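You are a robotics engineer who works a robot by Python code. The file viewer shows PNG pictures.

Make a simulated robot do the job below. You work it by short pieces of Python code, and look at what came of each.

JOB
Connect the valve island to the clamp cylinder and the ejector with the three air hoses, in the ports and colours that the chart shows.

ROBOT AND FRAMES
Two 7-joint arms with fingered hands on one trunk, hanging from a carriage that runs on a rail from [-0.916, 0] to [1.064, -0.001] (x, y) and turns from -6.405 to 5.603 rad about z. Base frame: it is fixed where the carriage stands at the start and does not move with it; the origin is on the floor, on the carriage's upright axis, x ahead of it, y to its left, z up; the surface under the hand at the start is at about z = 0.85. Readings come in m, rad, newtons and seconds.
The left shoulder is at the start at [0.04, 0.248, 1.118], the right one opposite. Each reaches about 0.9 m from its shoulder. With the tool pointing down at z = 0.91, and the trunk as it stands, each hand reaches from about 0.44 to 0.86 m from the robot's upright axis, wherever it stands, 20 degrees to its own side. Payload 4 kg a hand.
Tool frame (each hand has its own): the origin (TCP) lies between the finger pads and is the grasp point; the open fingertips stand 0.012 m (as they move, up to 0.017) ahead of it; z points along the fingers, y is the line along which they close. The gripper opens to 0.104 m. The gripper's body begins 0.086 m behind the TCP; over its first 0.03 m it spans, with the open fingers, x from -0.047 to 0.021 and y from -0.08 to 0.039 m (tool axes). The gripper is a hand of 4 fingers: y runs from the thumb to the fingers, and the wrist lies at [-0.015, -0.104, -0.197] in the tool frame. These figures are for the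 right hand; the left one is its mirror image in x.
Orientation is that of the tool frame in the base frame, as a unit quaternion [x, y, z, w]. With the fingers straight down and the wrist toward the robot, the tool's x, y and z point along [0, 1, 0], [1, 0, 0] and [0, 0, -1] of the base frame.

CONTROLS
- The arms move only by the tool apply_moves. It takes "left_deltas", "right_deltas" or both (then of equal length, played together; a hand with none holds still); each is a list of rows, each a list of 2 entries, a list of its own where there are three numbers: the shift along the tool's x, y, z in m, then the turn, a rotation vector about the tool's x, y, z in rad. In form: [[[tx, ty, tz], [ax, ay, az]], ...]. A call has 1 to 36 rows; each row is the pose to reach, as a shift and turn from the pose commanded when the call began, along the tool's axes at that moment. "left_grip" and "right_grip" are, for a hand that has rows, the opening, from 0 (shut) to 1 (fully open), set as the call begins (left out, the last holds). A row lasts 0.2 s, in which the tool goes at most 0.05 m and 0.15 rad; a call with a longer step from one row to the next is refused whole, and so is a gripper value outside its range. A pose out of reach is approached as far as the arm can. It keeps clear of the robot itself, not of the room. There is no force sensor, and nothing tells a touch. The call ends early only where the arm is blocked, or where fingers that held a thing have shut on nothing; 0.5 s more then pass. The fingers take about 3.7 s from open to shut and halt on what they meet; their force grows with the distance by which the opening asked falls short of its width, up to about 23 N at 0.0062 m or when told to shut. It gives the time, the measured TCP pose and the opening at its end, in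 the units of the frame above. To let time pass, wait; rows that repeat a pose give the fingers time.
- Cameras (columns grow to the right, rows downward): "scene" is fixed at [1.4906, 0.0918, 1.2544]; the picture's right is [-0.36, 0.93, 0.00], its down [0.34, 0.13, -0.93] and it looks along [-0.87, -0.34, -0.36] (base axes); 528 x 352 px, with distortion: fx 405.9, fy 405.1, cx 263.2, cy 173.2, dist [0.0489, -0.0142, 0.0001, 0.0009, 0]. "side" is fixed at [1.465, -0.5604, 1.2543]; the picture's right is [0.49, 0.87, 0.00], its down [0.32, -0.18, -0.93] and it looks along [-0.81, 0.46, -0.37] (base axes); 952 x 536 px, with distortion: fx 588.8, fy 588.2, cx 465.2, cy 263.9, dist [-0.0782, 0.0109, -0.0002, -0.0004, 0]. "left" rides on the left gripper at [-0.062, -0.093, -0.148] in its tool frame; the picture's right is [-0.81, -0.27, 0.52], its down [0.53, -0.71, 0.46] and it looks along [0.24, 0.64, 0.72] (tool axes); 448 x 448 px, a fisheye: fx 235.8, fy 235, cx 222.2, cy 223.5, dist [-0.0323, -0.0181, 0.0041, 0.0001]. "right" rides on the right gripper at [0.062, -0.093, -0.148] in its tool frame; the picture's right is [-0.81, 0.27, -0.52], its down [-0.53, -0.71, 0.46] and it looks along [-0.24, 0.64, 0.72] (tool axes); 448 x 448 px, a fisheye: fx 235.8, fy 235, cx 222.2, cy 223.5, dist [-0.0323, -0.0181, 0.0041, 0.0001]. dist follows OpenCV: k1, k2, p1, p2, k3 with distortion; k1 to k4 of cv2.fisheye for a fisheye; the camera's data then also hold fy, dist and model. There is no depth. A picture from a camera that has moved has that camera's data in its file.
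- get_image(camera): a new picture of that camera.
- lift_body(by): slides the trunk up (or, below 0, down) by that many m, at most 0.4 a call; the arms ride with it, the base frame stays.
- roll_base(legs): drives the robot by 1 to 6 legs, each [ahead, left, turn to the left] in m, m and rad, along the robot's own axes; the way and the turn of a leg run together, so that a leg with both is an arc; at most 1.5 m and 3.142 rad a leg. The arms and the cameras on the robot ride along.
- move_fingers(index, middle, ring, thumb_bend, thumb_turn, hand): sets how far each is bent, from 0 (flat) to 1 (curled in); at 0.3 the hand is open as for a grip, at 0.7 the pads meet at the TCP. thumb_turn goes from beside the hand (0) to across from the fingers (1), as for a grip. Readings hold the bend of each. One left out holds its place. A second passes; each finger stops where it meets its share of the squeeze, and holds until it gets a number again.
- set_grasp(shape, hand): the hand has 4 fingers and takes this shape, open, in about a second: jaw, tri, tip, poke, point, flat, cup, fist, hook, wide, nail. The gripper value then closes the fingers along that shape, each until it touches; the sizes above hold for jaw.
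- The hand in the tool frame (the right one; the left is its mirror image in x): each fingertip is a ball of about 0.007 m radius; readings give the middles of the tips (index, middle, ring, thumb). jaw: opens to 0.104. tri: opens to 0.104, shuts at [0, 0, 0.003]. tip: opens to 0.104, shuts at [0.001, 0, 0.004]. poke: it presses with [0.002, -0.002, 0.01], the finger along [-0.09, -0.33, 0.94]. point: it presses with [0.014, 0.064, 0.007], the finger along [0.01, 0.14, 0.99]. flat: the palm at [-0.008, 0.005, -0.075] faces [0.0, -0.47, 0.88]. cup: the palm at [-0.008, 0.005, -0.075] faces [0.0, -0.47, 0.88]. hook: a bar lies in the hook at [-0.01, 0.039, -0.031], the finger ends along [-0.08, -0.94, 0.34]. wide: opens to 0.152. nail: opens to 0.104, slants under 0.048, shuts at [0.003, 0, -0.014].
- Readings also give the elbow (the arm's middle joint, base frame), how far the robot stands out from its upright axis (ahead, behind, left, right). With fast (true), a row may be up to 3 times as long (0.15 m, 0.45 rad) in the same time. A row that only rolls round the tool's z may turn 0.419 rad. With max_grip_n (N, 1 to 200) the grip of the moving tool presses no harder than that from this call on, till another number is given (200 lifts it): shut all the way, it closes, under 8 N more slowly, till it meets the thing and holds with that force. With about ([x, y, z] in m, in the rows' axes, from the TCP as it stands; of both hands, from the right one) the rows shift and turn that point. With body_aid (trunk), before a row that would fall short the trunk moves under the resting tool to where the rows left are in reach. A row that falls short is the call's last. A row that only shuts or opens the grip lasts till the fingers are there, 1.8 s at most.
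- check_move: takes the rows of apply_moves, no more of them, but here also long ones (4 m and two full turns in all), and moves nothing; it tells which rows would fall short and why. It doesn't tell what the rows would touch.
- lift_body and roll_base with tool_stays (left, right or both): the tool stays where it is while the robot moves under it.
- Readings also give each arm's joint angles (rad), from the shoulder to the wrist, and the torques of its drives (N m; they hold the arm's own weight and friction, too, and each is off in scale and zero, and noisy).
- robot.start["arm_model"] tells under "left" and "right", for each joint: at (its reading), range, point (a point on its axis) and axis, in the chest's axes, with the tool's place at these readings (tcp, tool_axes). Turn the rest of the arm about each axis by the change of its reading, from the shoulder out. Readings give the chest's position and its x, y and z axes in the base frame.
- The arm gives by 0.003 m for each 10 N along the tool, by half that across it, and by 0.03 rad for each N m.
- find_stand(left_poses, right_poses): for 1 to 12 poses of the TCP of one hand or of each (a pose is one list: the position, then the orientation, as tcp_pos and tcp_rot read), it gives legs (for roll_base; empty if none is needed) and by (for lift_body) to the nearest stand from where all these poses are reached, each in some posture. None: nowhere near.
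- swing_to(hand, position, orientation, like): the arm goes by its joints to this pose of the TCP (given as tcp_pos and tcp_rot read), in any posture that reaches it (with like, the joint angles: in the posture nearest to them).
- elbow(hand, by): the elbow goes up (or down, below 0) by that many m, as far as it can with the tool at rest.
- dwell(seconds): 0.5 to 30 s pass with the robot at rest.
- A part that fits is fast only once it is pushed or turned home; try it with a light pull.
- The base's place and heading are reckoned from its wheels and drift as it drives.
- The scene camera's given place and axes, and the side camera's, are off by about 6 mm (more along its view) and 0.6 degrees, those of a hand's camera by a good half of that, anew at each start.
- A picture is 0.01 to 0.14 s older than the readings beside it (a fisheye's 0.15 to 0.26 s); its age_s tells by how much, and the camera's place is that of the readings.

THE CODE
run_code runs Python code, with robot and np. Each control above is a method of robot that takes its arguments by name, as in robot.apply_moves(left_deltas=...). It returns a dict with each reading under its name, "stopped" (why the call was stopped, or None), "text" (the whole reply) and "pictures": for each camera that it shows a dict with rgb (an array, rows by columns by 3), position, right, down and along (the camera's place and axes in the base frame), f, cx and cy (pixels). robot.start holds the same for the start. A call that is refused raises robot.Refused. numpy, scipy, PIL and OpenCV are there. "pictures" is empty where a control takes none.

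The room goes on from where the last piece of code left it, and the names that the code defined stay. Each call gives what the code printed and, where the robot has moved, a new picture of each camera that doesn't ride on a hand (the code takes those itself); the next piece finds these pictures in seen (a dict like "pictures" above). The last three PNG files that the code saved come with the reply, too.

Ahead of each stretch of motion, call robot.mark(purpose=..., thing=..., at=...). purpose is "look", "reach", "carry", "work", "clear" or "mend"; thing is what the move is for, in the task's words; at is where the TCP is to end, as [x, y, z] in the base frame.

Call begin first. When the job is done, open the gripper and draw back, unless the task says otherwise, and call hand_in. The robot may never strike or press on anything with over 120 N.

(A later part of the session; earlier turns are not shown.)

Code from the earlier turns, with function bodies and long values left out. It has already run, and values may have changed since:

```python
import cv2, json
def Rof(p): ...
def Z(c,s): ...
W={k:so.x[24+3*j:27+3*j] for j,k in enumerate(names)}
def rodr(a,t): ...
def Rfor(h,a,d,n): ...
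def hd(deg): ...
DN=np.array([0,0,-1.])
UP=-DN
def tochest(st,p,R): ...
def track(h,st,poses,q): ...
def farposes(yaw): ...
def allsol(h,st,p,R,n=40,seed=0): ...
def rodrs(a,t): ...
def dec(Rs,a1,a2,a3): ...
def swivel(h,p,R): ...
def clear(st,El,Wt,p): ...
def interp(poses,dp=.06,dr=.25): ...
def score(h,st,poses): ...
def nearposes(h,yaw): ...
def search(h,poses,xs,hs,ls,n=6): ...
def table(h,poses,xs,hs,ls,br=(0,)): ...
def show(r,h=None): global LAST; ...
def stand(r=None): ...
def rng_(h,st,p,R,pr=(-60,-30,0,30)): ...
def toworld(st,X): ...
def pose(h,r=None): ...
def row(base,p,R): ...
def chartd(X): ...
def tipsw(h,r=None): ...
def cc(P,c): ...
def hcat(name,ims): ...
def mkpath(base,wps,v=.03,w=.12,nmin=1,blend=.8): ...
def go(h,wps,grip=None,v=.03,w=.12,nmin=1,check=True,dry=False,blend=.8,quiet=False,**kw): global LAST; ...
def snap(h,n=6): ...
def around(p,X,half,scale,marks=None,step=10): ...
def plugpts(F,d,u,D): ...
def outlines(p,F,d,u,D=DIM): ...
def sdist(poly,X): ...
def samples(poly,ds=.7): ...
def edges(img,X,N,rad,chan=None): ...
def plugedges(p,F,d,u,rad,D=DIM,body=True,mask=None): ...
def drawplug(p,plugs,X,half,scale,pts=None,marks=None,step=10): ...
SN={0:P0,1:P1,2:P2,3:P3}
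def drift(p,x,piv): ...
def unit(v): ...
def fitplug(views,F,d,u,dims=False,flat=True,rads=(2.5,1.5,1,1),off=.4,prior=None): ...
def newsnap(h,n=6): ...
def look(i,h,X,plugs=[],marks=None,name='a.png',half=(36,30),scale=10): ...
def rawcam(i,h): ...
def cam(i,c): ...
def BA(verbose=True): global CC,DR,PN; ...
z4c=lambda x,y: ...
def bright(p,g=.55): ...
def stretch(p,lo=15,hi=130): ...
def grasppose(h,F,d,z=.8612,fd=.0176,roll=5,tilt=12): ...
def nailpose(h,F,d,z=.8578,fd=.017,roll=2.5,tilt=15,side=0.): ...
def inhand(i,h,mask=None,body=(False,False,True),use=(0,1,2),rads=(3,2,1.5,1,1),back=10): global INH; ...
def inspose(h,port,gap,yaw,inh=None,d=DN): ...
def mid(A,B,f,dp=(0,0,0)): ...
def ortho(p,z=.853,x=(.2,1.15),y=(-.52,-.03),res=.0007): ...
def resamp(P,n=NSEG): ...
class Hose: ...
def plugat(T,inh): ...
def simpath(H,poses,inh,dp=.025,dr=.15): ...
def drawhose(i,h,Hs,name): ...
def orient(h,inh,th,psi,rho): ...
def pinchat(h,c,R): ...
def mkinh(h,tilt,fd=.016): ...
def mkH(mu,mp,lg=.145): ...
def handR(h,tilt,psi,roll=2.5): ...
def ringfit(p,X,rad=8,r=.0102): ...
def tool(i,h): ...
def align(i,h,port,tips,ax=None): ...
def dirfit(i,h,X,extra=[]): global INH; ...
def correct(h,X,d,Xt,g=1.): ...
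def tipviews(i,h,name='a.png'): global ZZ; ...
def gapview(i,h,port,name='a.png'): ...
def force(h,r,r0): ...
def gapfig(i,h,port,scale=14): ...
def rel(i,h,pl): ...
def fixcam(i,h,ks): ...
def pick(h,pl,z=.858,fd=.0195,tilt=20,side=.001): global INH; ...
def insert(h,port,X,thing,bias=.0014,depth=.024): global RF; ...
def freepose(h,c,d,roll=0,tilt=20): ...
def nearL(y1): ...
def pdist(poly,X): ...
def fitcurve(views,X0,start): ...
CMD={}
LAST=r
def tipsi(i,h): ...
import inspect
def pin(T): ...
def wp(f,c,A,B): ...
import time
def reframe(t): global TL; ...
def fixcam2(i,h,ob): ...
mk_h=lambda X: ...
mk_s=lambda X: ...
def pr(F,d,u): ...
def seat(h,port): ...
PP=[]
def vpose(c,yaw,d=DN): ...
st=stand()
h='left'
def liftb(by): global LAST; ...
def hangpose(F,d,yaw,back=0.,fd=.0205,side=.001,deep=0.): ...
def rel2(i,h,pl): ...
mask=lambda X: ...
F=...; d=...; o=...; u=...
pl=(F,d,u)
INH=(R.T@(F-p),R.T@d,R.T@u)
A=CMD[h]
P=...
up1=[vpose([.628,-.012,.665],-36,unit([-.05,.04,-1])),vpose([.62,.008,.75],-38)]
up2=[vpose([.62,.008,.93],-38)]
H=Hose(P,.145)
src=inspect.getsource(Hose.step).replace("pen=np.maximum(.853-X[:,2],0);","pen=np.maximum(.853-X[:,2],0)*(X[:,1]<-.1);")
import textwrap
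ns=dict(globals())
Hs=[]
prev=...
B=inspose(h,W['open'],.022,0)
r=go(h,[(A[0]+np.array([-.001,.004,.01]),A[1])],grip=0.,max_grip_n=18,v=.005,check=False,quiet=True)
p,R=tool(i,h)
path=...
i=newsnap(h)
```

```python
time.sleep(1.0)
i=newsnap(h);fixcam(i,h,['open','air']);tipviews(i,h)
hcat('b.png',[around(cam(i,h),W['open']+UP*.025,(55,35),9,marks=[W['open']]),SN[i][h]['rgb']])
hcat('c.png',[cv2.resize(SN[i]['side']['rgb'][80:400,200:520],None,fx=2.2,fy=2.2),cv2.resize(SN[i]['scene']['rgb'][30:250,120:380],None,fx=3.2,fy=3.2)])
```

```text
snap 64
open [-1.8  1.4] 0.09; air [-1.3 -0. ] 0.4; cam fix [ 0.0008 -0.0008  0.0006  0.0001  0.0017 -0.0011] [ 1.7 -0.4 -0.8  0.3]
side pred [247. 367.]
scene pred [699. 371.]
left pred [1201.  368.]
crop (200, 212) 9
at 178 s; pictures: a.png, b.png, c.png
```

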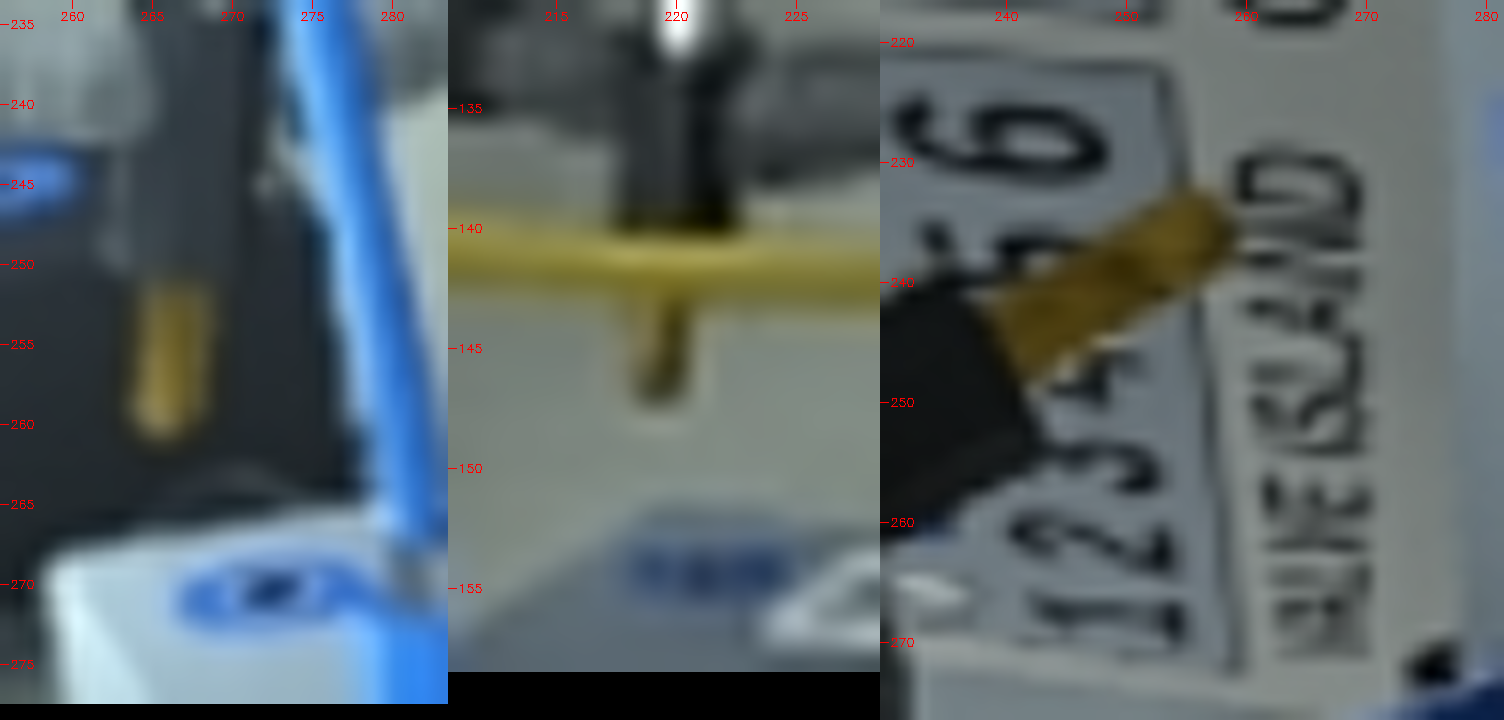

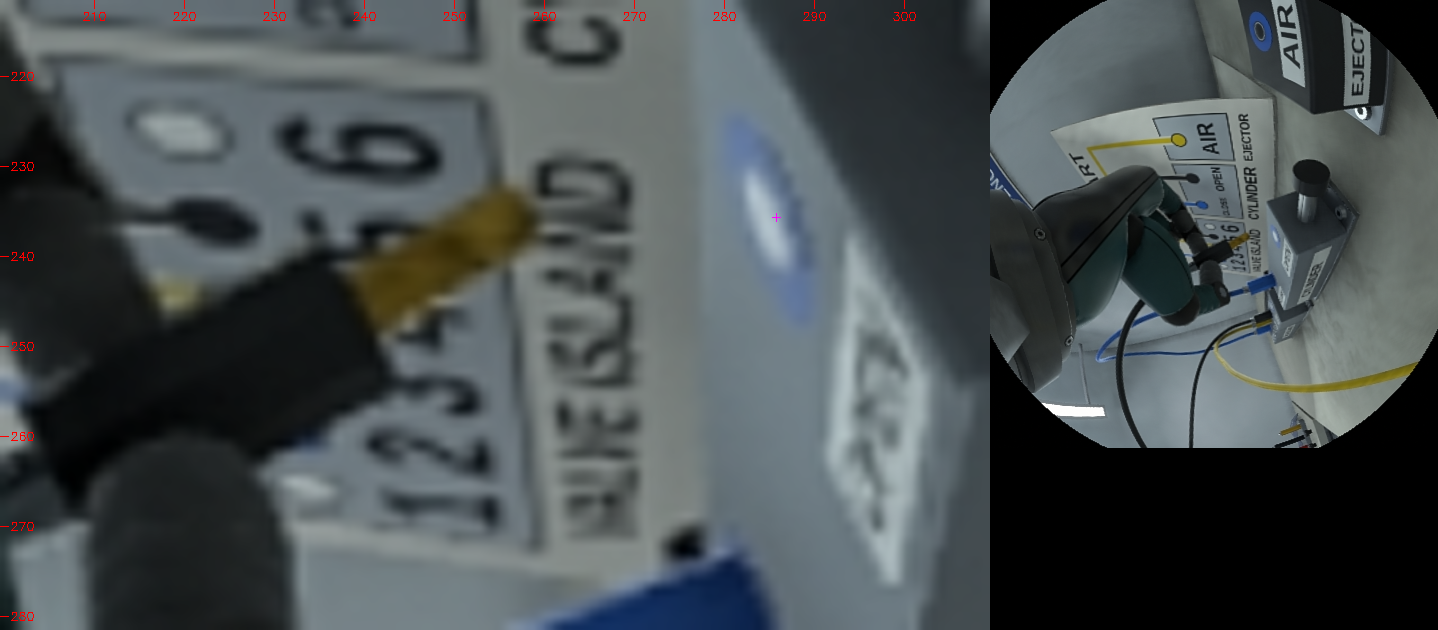

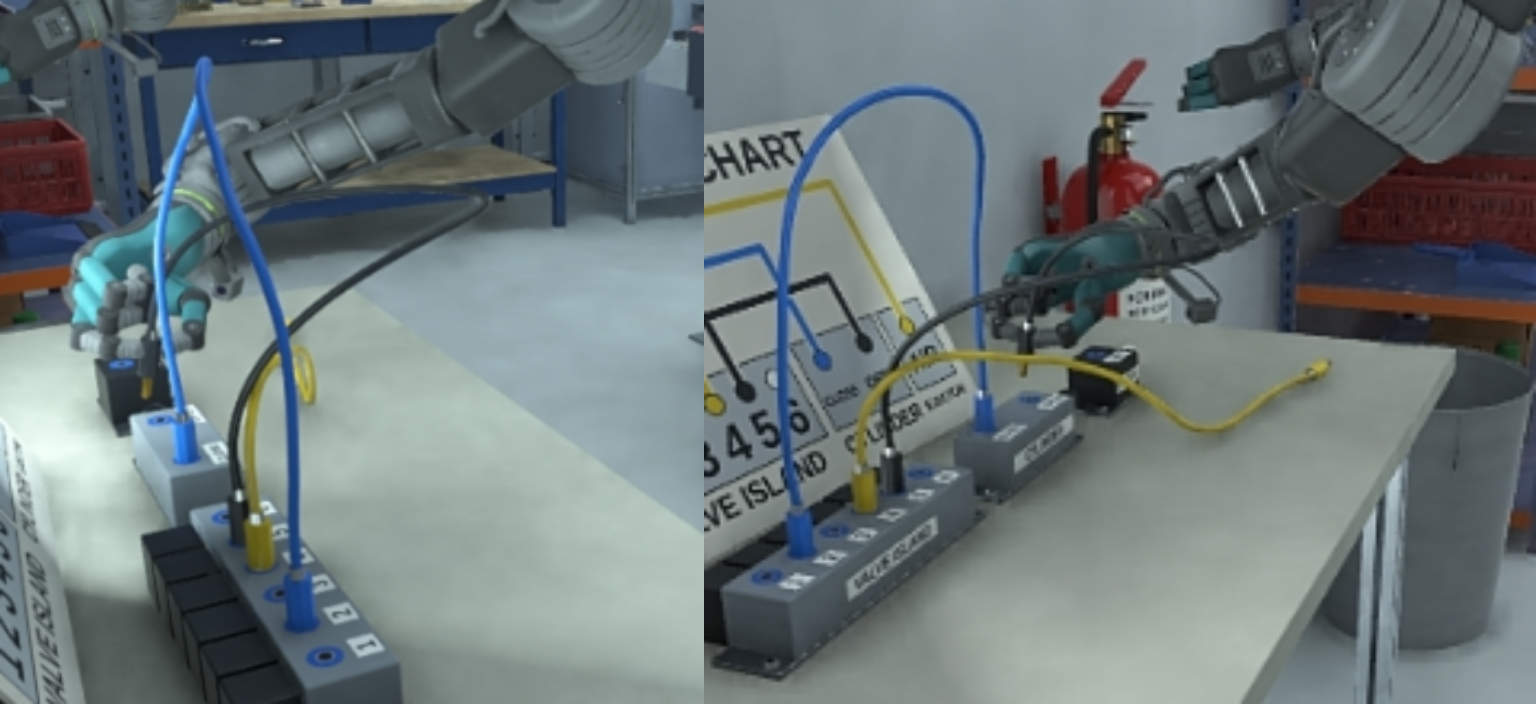

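```python
time.sleep(1.0)
i=newsnap(h);print([np.abs(SN[i][c]['rgb'].astype(int)-SN[i-1][c]['rgb']).max() for c in ('side','scene',h)],SN[i]['r']['clock'])
fixcam2(i,h,{'open':Z((200,212),9)(768,222)});tipviews(i,h,'b.png')
X=align(i,h,'open',{'side':Z((256,234),16)(163,408),'scene':Z((211,131),24)(660-448,378),h:Z((230,217),12)(1192-880,234)})
INH0=INH;p,R=tool(i,h);T=tipsi(i,h);d0=unit(X-(T[0]+T[3])/2);print(d0);INH=(INH[0],R.T@d0,R.T@unit(np.cross(d0,np.cross(R@INH[2],d0))))
pl=dirfit(i,h,X);look(i,h,pl[0],[pl],np.vstack([tipsi(i,h),W['open'],pl[0]-pl[1]*.031]),half=(30,25),scale=12)
```

```text
snap 65
[np.int64(3), np.int64(3), np.int64(6)] 177.5
cam fix [ 0.0011 -0.0011 -0.0002  0.0004  0.0004 -0.0001] [ 0.2 -0.2]
side pred [247. 367.]
scene pred [699. 371.]
left pred [1198.  371.]
tip-port mm [-2.3 -7.9 21.2] [('side', [0.03, -0.5]), ('scene', [-0.44, 0.15]), ('left', [0.2, -0.02])]
[-0.0048 -0.2172 -0.9761]
d [-0.0531 -0.2163 -0.9749] inh (array([-0.025 ,  0.0031, -0.0071]), array([-0.9404,  0.1969,  0.2774])) [[-0.2518  0.0681]]
crop (236, 224) 12; crop (189, 116) 12; crop (209, 221) 12;
at 178 s; pictures: b.png, a.png
```

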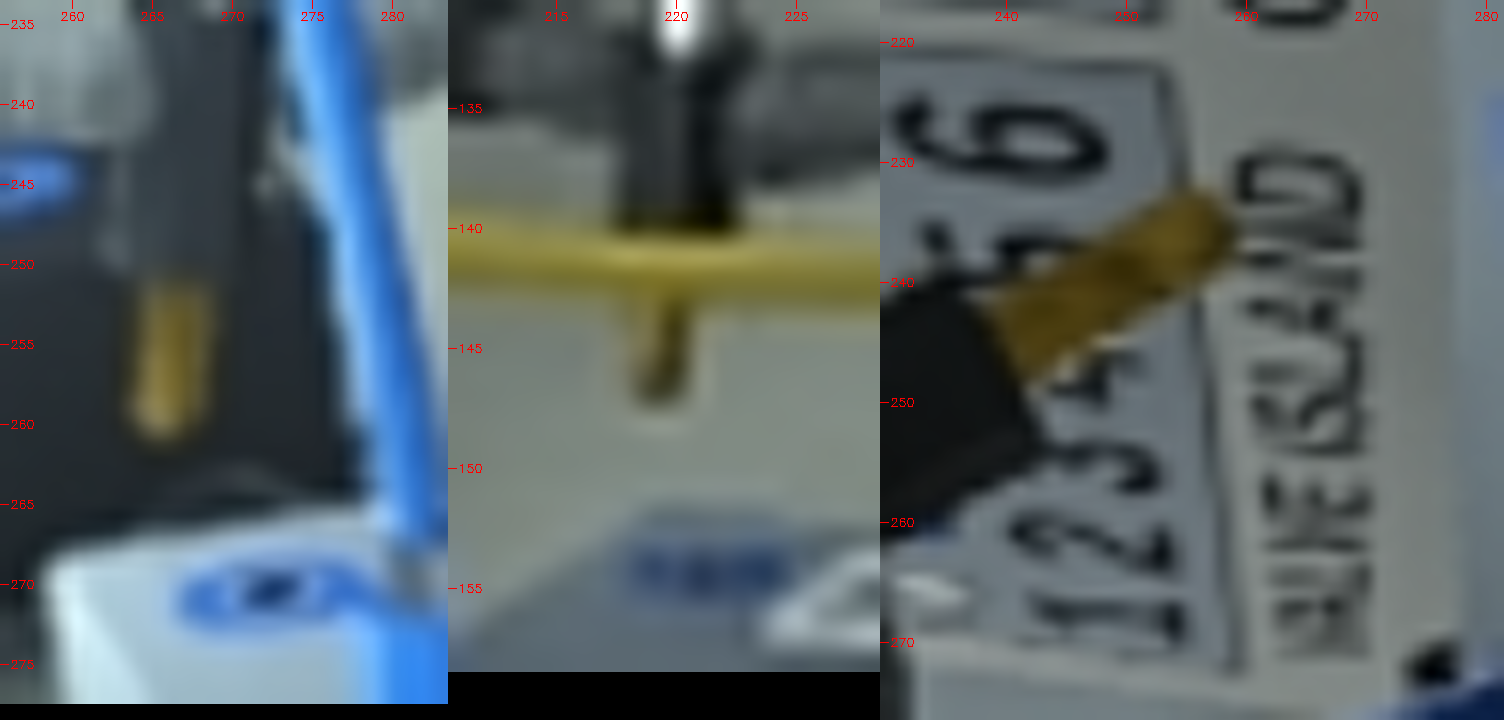

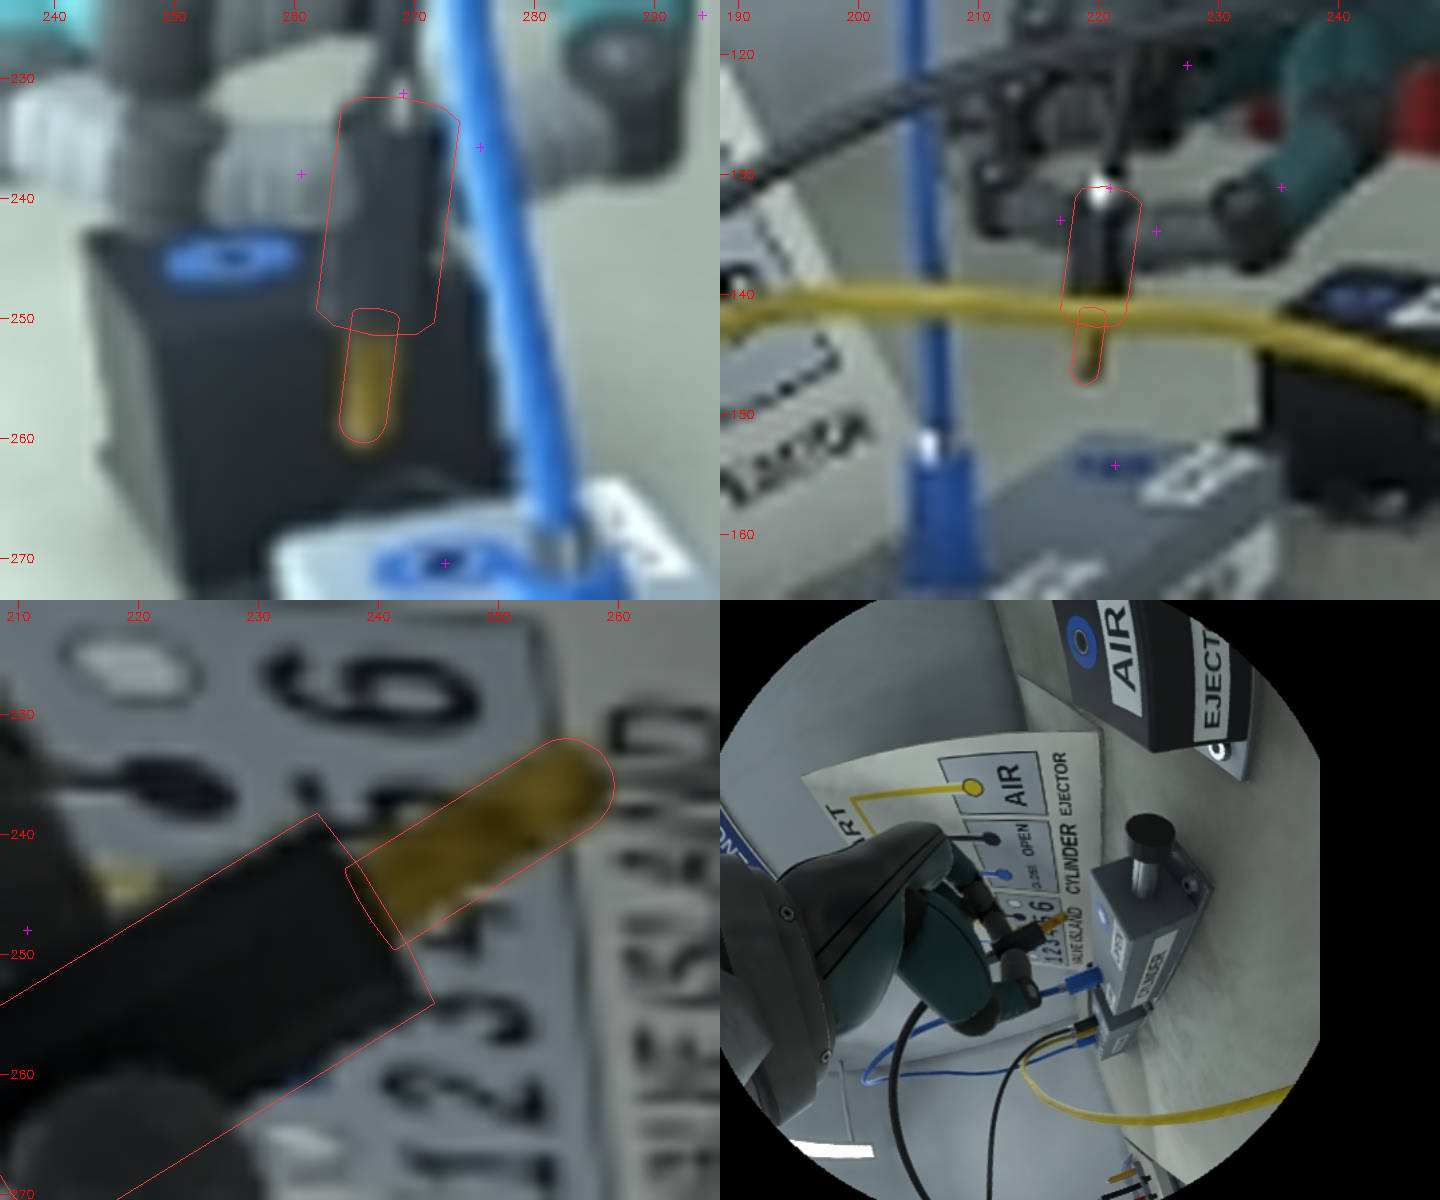

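```python
go(h,[correct(h,X,unit([-.035,-.035,-1]),W['open']+UP*.006)],v=.008,quiet=True)
time.sleep(1.)
i=newsnap(h);fixcam(i,h,['open']);tipviews(i,h)
hcat('b.png',[around(cam(i,h),W['open']+UP*.02,(50,35),10,marks=[W['open']]),SN[i][h]['rgb']])
```

```text
rows 2 err mm [ 2.8  1.1 -0.7] rot [-0.0015 -0.0025 -0.0006]
snap 66
open [-1.8  2. ] 0.06; cam fix [ 0.0012 -0.0013 -0.0002  0.0005  0.0005 -0.0001] [ 0.3 -0.4]
side pred [242. 374.]
scene pred [685. 353.]
left pred [1205.  370.]
crop (188, 207) 10
at 180 s; pictures: scene, side, a.png, b.png
```

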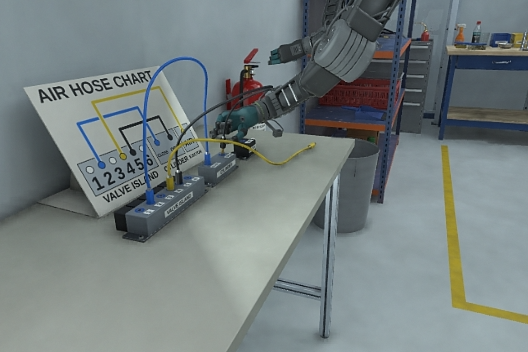

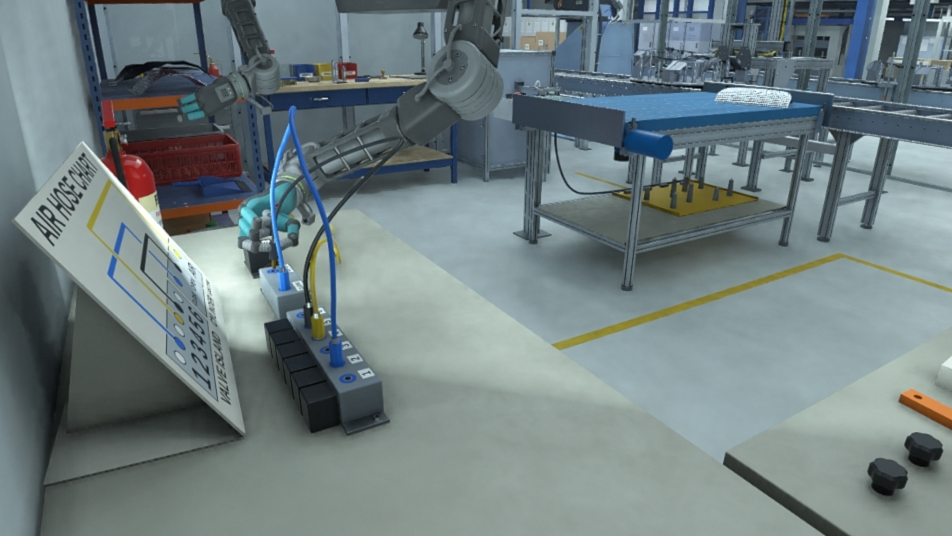

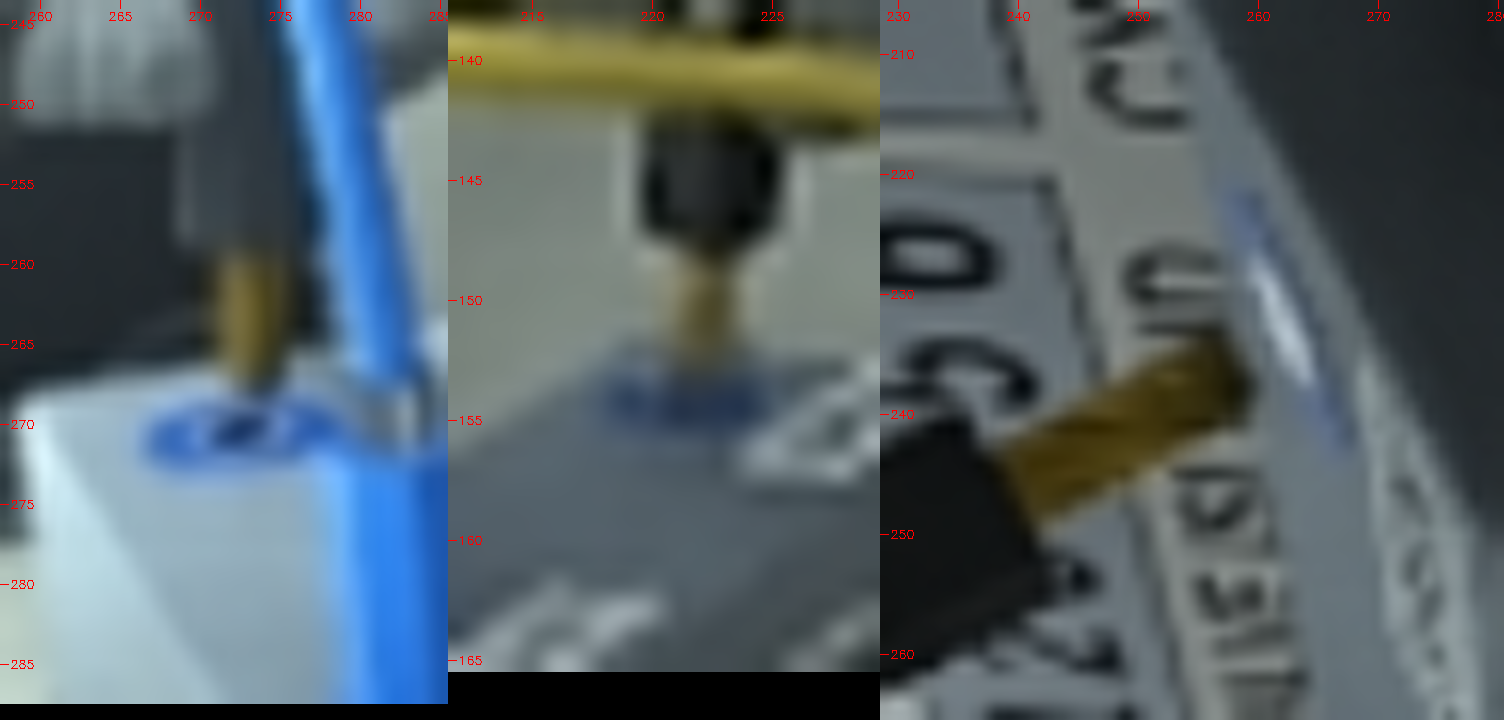

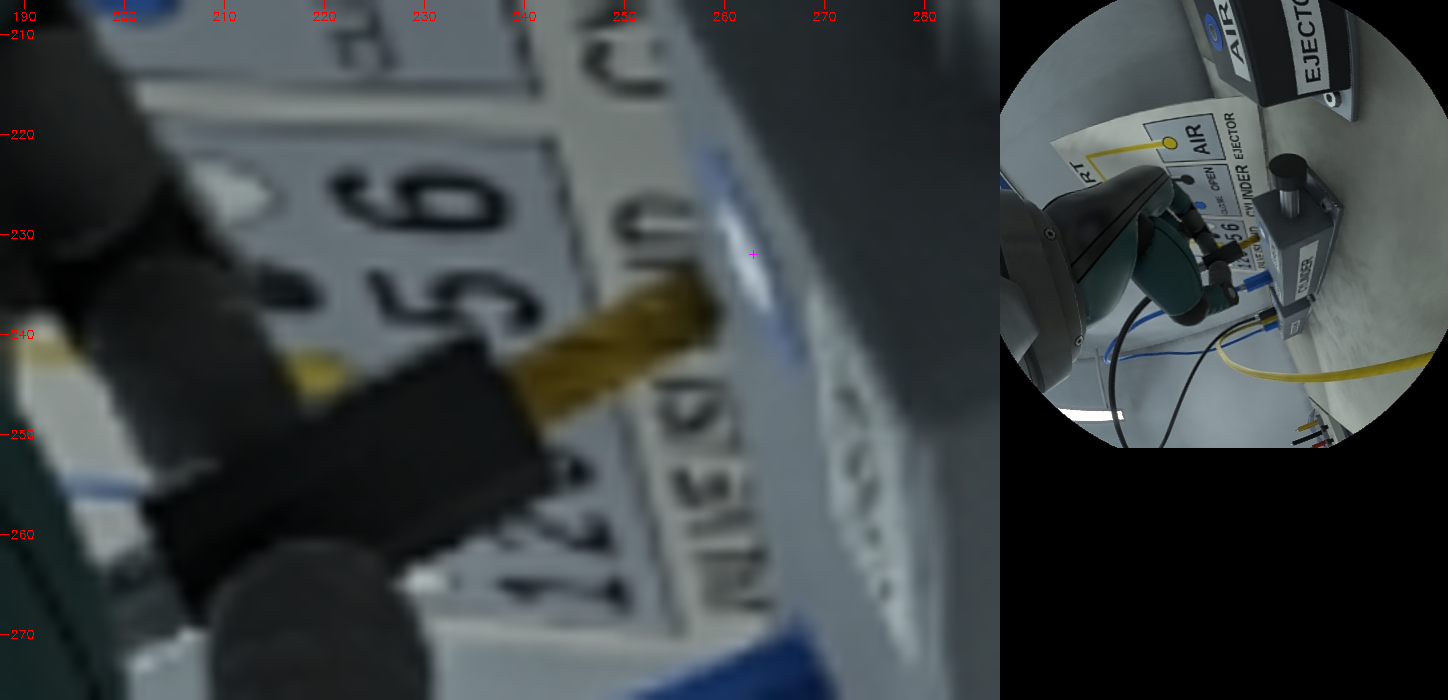

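```python
j=newsnap(h);print([np.abs(SN[j][c]['rgb'].astype(int)-SN[i][c]['rgb']).max() for c in ('side','scene',h)],SN[j]['r']['clock'])
fixcam2(i,h,{'open':ZZ[h](1284,325)})
X=align(i,h,'open',{'side':ZZ['side'](252,372),'scene':ZZ['scene'](698,358),h:ZZ[h](1208,386)})
pl=dirfit(i,h,X);look(j,h,pl[0],[pl],np.vstack([tipsi(i,h),W['open'],pl[0]-pl[1]*.031]),half=(30,25),scale=12)
T=tipsi(i,h);print('pinch-port',((T[0]+T[3])/2-W['open'])*1e3, Rof(cam(i,h))@PN[i,h][:3])
```

```text
snap 67
[np.int64(3), np.int64(2), np.int64(9)] 179.3
cam fix [ 0.0013 -0.0016 -0.0002  0.0006  0.0005 -0.0001] [ 0.2 -0.3]
tip-port mm [0.7 1.6 6.4] [('side', [0.01, -0.07]), ('scene', [-0.13, -0.18]), ('left', [0.09, -0.0])]
d [ 0.0325 -0.1736 -0.9843] inh (array([-0.0253,  0.0022, -0.008 ]), array([-0.9275,  0.1857,  0.3245])) [[-0.1297 -0.1077]]
crop (243, 232) 12; crop (192, 122) 12; crop (211, 220) 12; 
pinch-port [ 0.2075  7.909  42.3485] [-0.0008 -0.0007 -0.0018]
at 180 s; pictures: a.png
```

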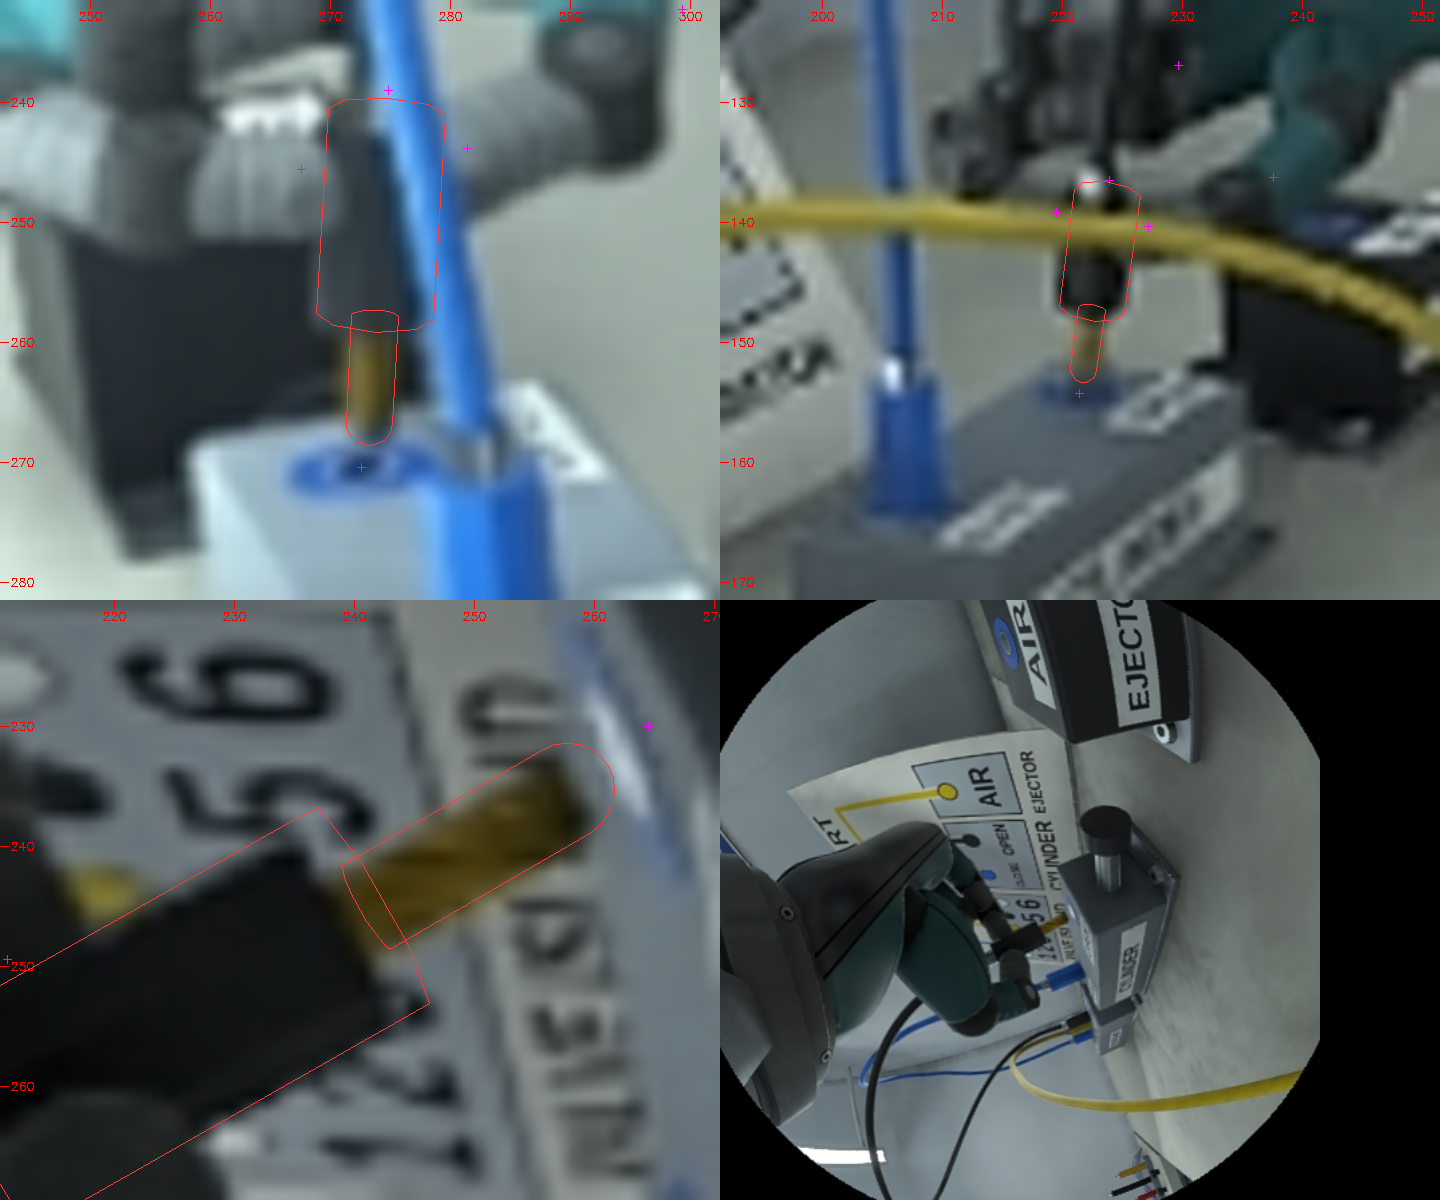

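```python
RF=SN[j]['r'];p,R=CMD[h];cb=pin(CMD[h])+W['open']-X
R2=rodr(np.array([1.,0,0]),np.radians(-4))@R;print('thumb dir z',-R[2,1],-R2[2,1])
robot.mark(purpose='work',thing='black hose into OPEN',at=pinchat(h,cb+[0,-.005,-.0155],R2)[0].tolist())
go(h,[pinchat(h,cb+[0,0,.0035],R),pinchat(h,cb+[0,-.0003,-.002],R),pinchat(h,cb+[0,-.0042,-.0065],R2)],v=.003,w=.04,quiet=True);print('force',force(h,LAST,RF))
i=seat(h,'open')
```

```text
thumb dir z 0.013953199969764454 -0.05582863748702836
 rows 7 err mm [ 0.6 -0.2 -2.1] rot [-0.0001 -0.0011  0.0014]
force [ 1.3422 -1.3747  1.0535]
snap 68
crop (194, 210) 9
tips over port mm [[-0.5, -9.9, 29.5], [-1.2, 12.9, 30.7]]
crop (249, 238) 12; crop (206, 133) 17;
at 182 s; pictures: scene, side, a.png, b.png
```

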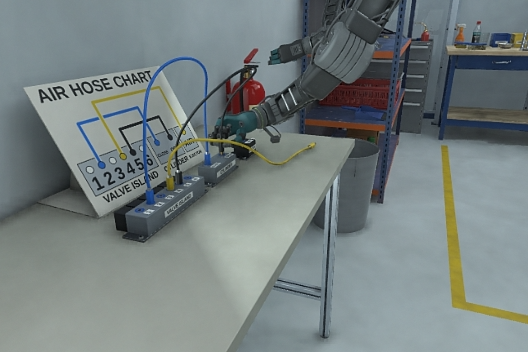

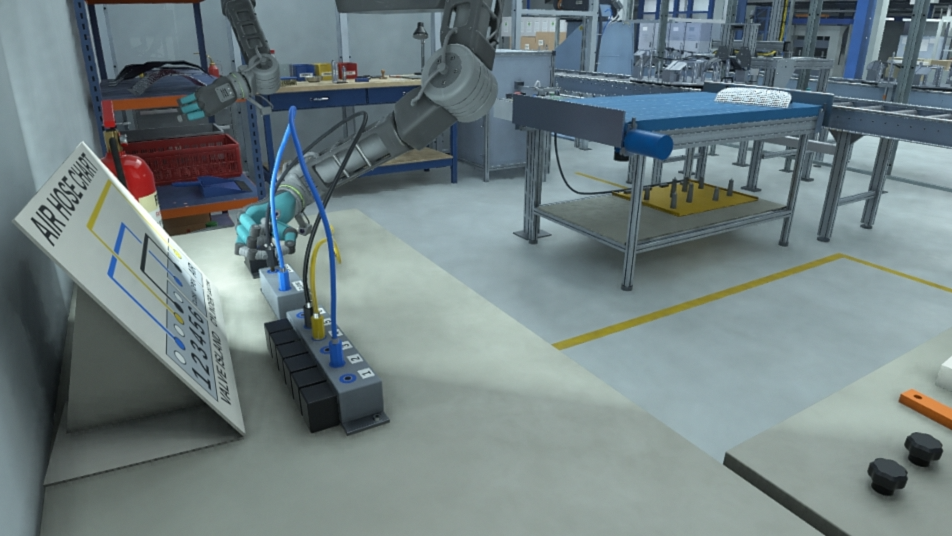

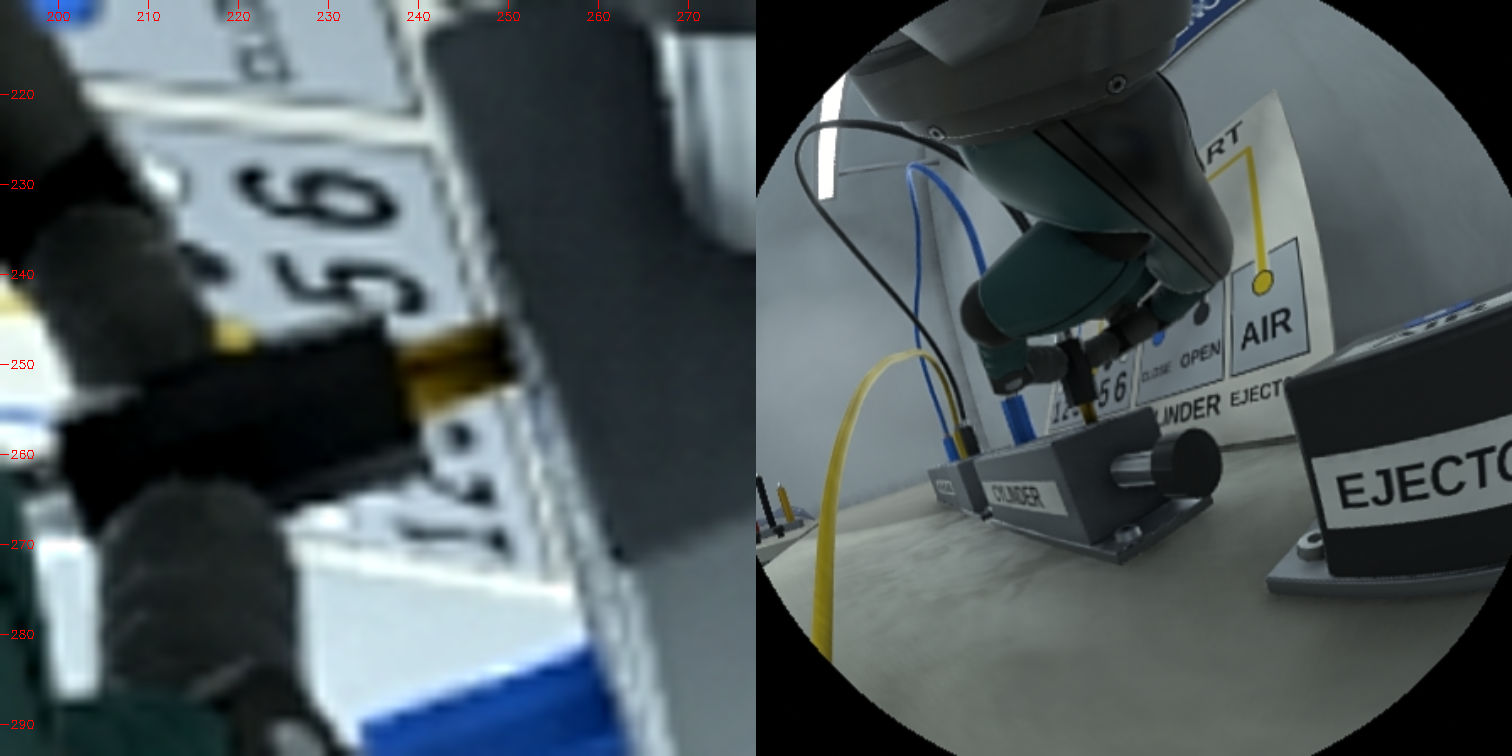

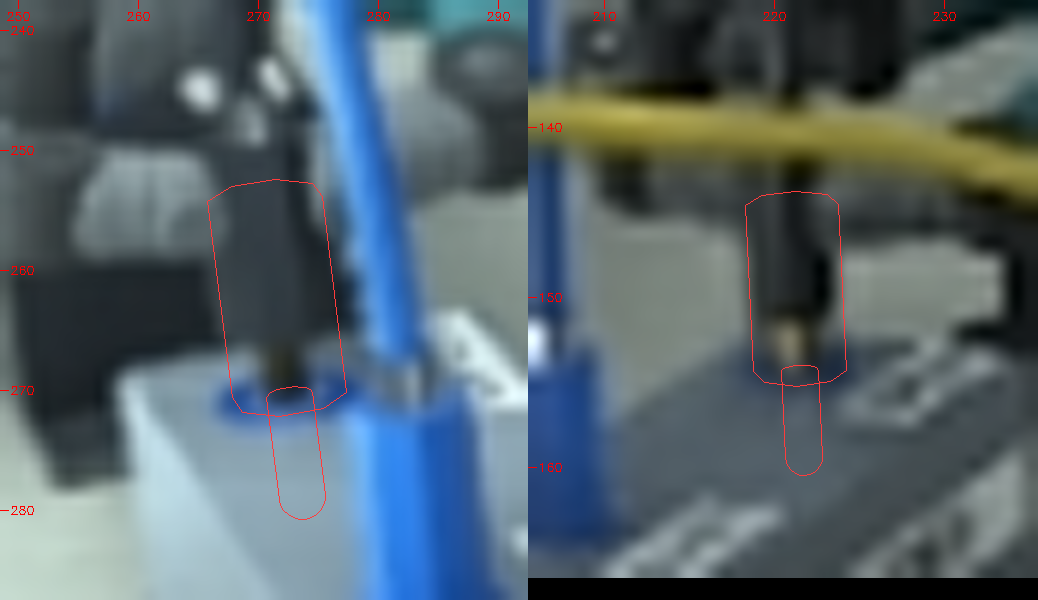

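```python
go(h,[pinchat(h,cb+[-.0003,-.0035,-.013],R2),pinchat(h,cb+[-.0008,-.0015,-.024],R2)],v=.003,grip=0.,max_grip_n=22,quiet=True);print('force',force(h,LAST,RF))
i=seat(h,'open')
```

```text
rows 8 err mm [ 1.5 -2.6  4.7] rot [-0.0084 -0.0039  0.0028]
force [ 1.4506 -1.8286 12.4963]
snap 69
crop (180, 215) 9
tips over port mm [[-0.4, -9.5, 18.6], [-1.4, 12.6, 20.6]]
crop (249, 238) 12; crop (206, 133) 17;
at 184 s; pictures: scene, side, a.png, b.png
```

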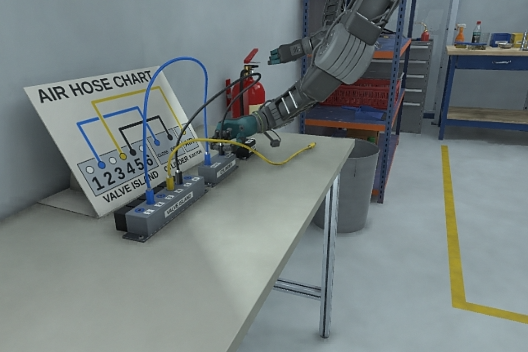

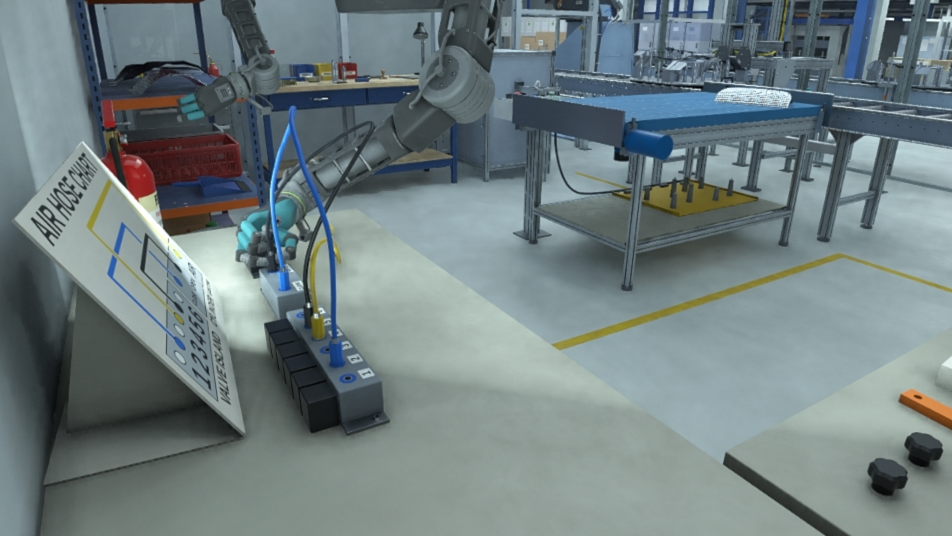

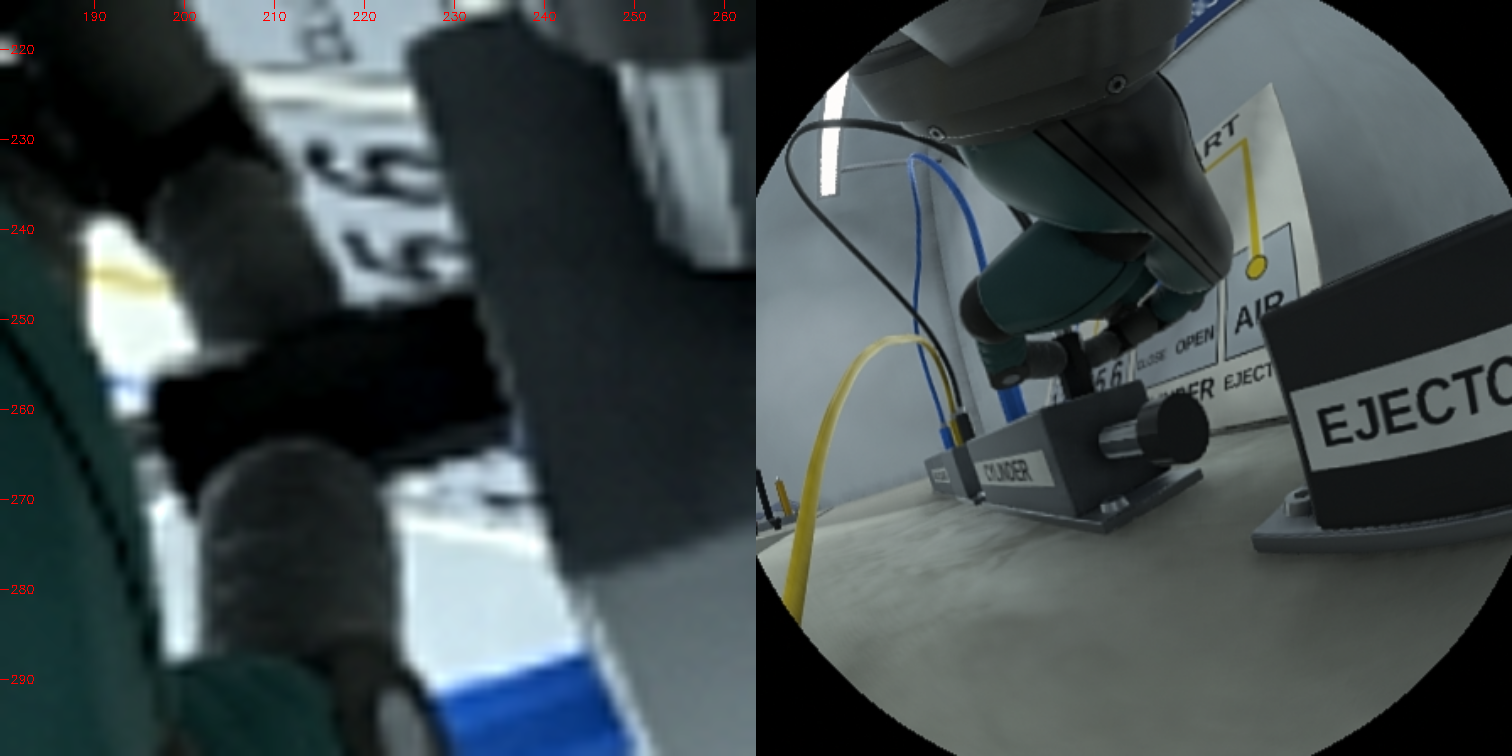

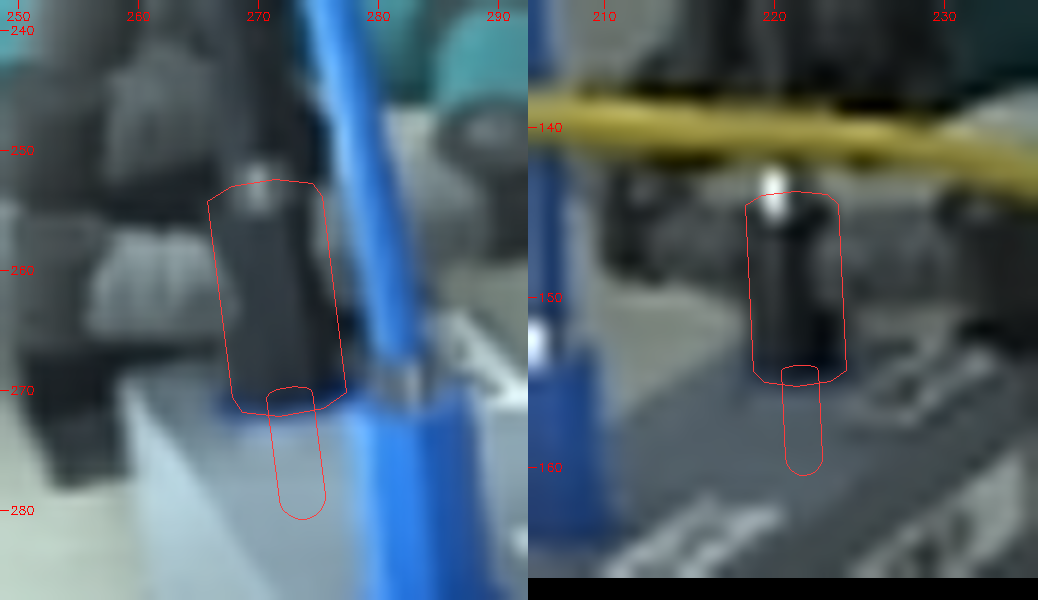

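```python
go(h,[pinchat(h,cb+[-.0008,-.0012,-.0258],R2)],v=.002,quiet=True);print('force',force(h,LAST,RF))
ia=newsnap(h);SN[ia]['contact']=True
go(h,[pinchat(h,cb+[-.0003,-.004,-.0138],R2)],v=.004,quiet=True);print('force',force(h,LAST,RF))
i=seat(h,'open')
pl=[(W['open'],DN,np.array([1.,0,0]))]
hcat('c.png',[drawplug(cam(k,'side'),pl,W['open']+UP*.012,(14,20),14) for k in (69,ia,i)])
```

```text
rows 1 err mm [ 2.9 -3.3  5.1] rot [-0.0084 -0.0039  0.0028]
force [ 1.2587 -0.5545 17.0223]
snap 70
 rows 5 err mm [ 1.9  1.4 -2.8] rot [ 0.0027 -0.0039  0.0011]
force [ 2.1881 -1.8267 -9.8447]
snap 71
crop (182, 212) 9
tips over port mm [[-0.1, -9.0, 20.6], [-1.7, 13.9, 20.9]]
crop (249, 238) 12; crop (206, 133) 17; crop (257, 243) 14; crop (257, 243) 14; crop (257, 243) 14;
at 186 s; pictures: scene, side, a.png, b.png, c.png
```

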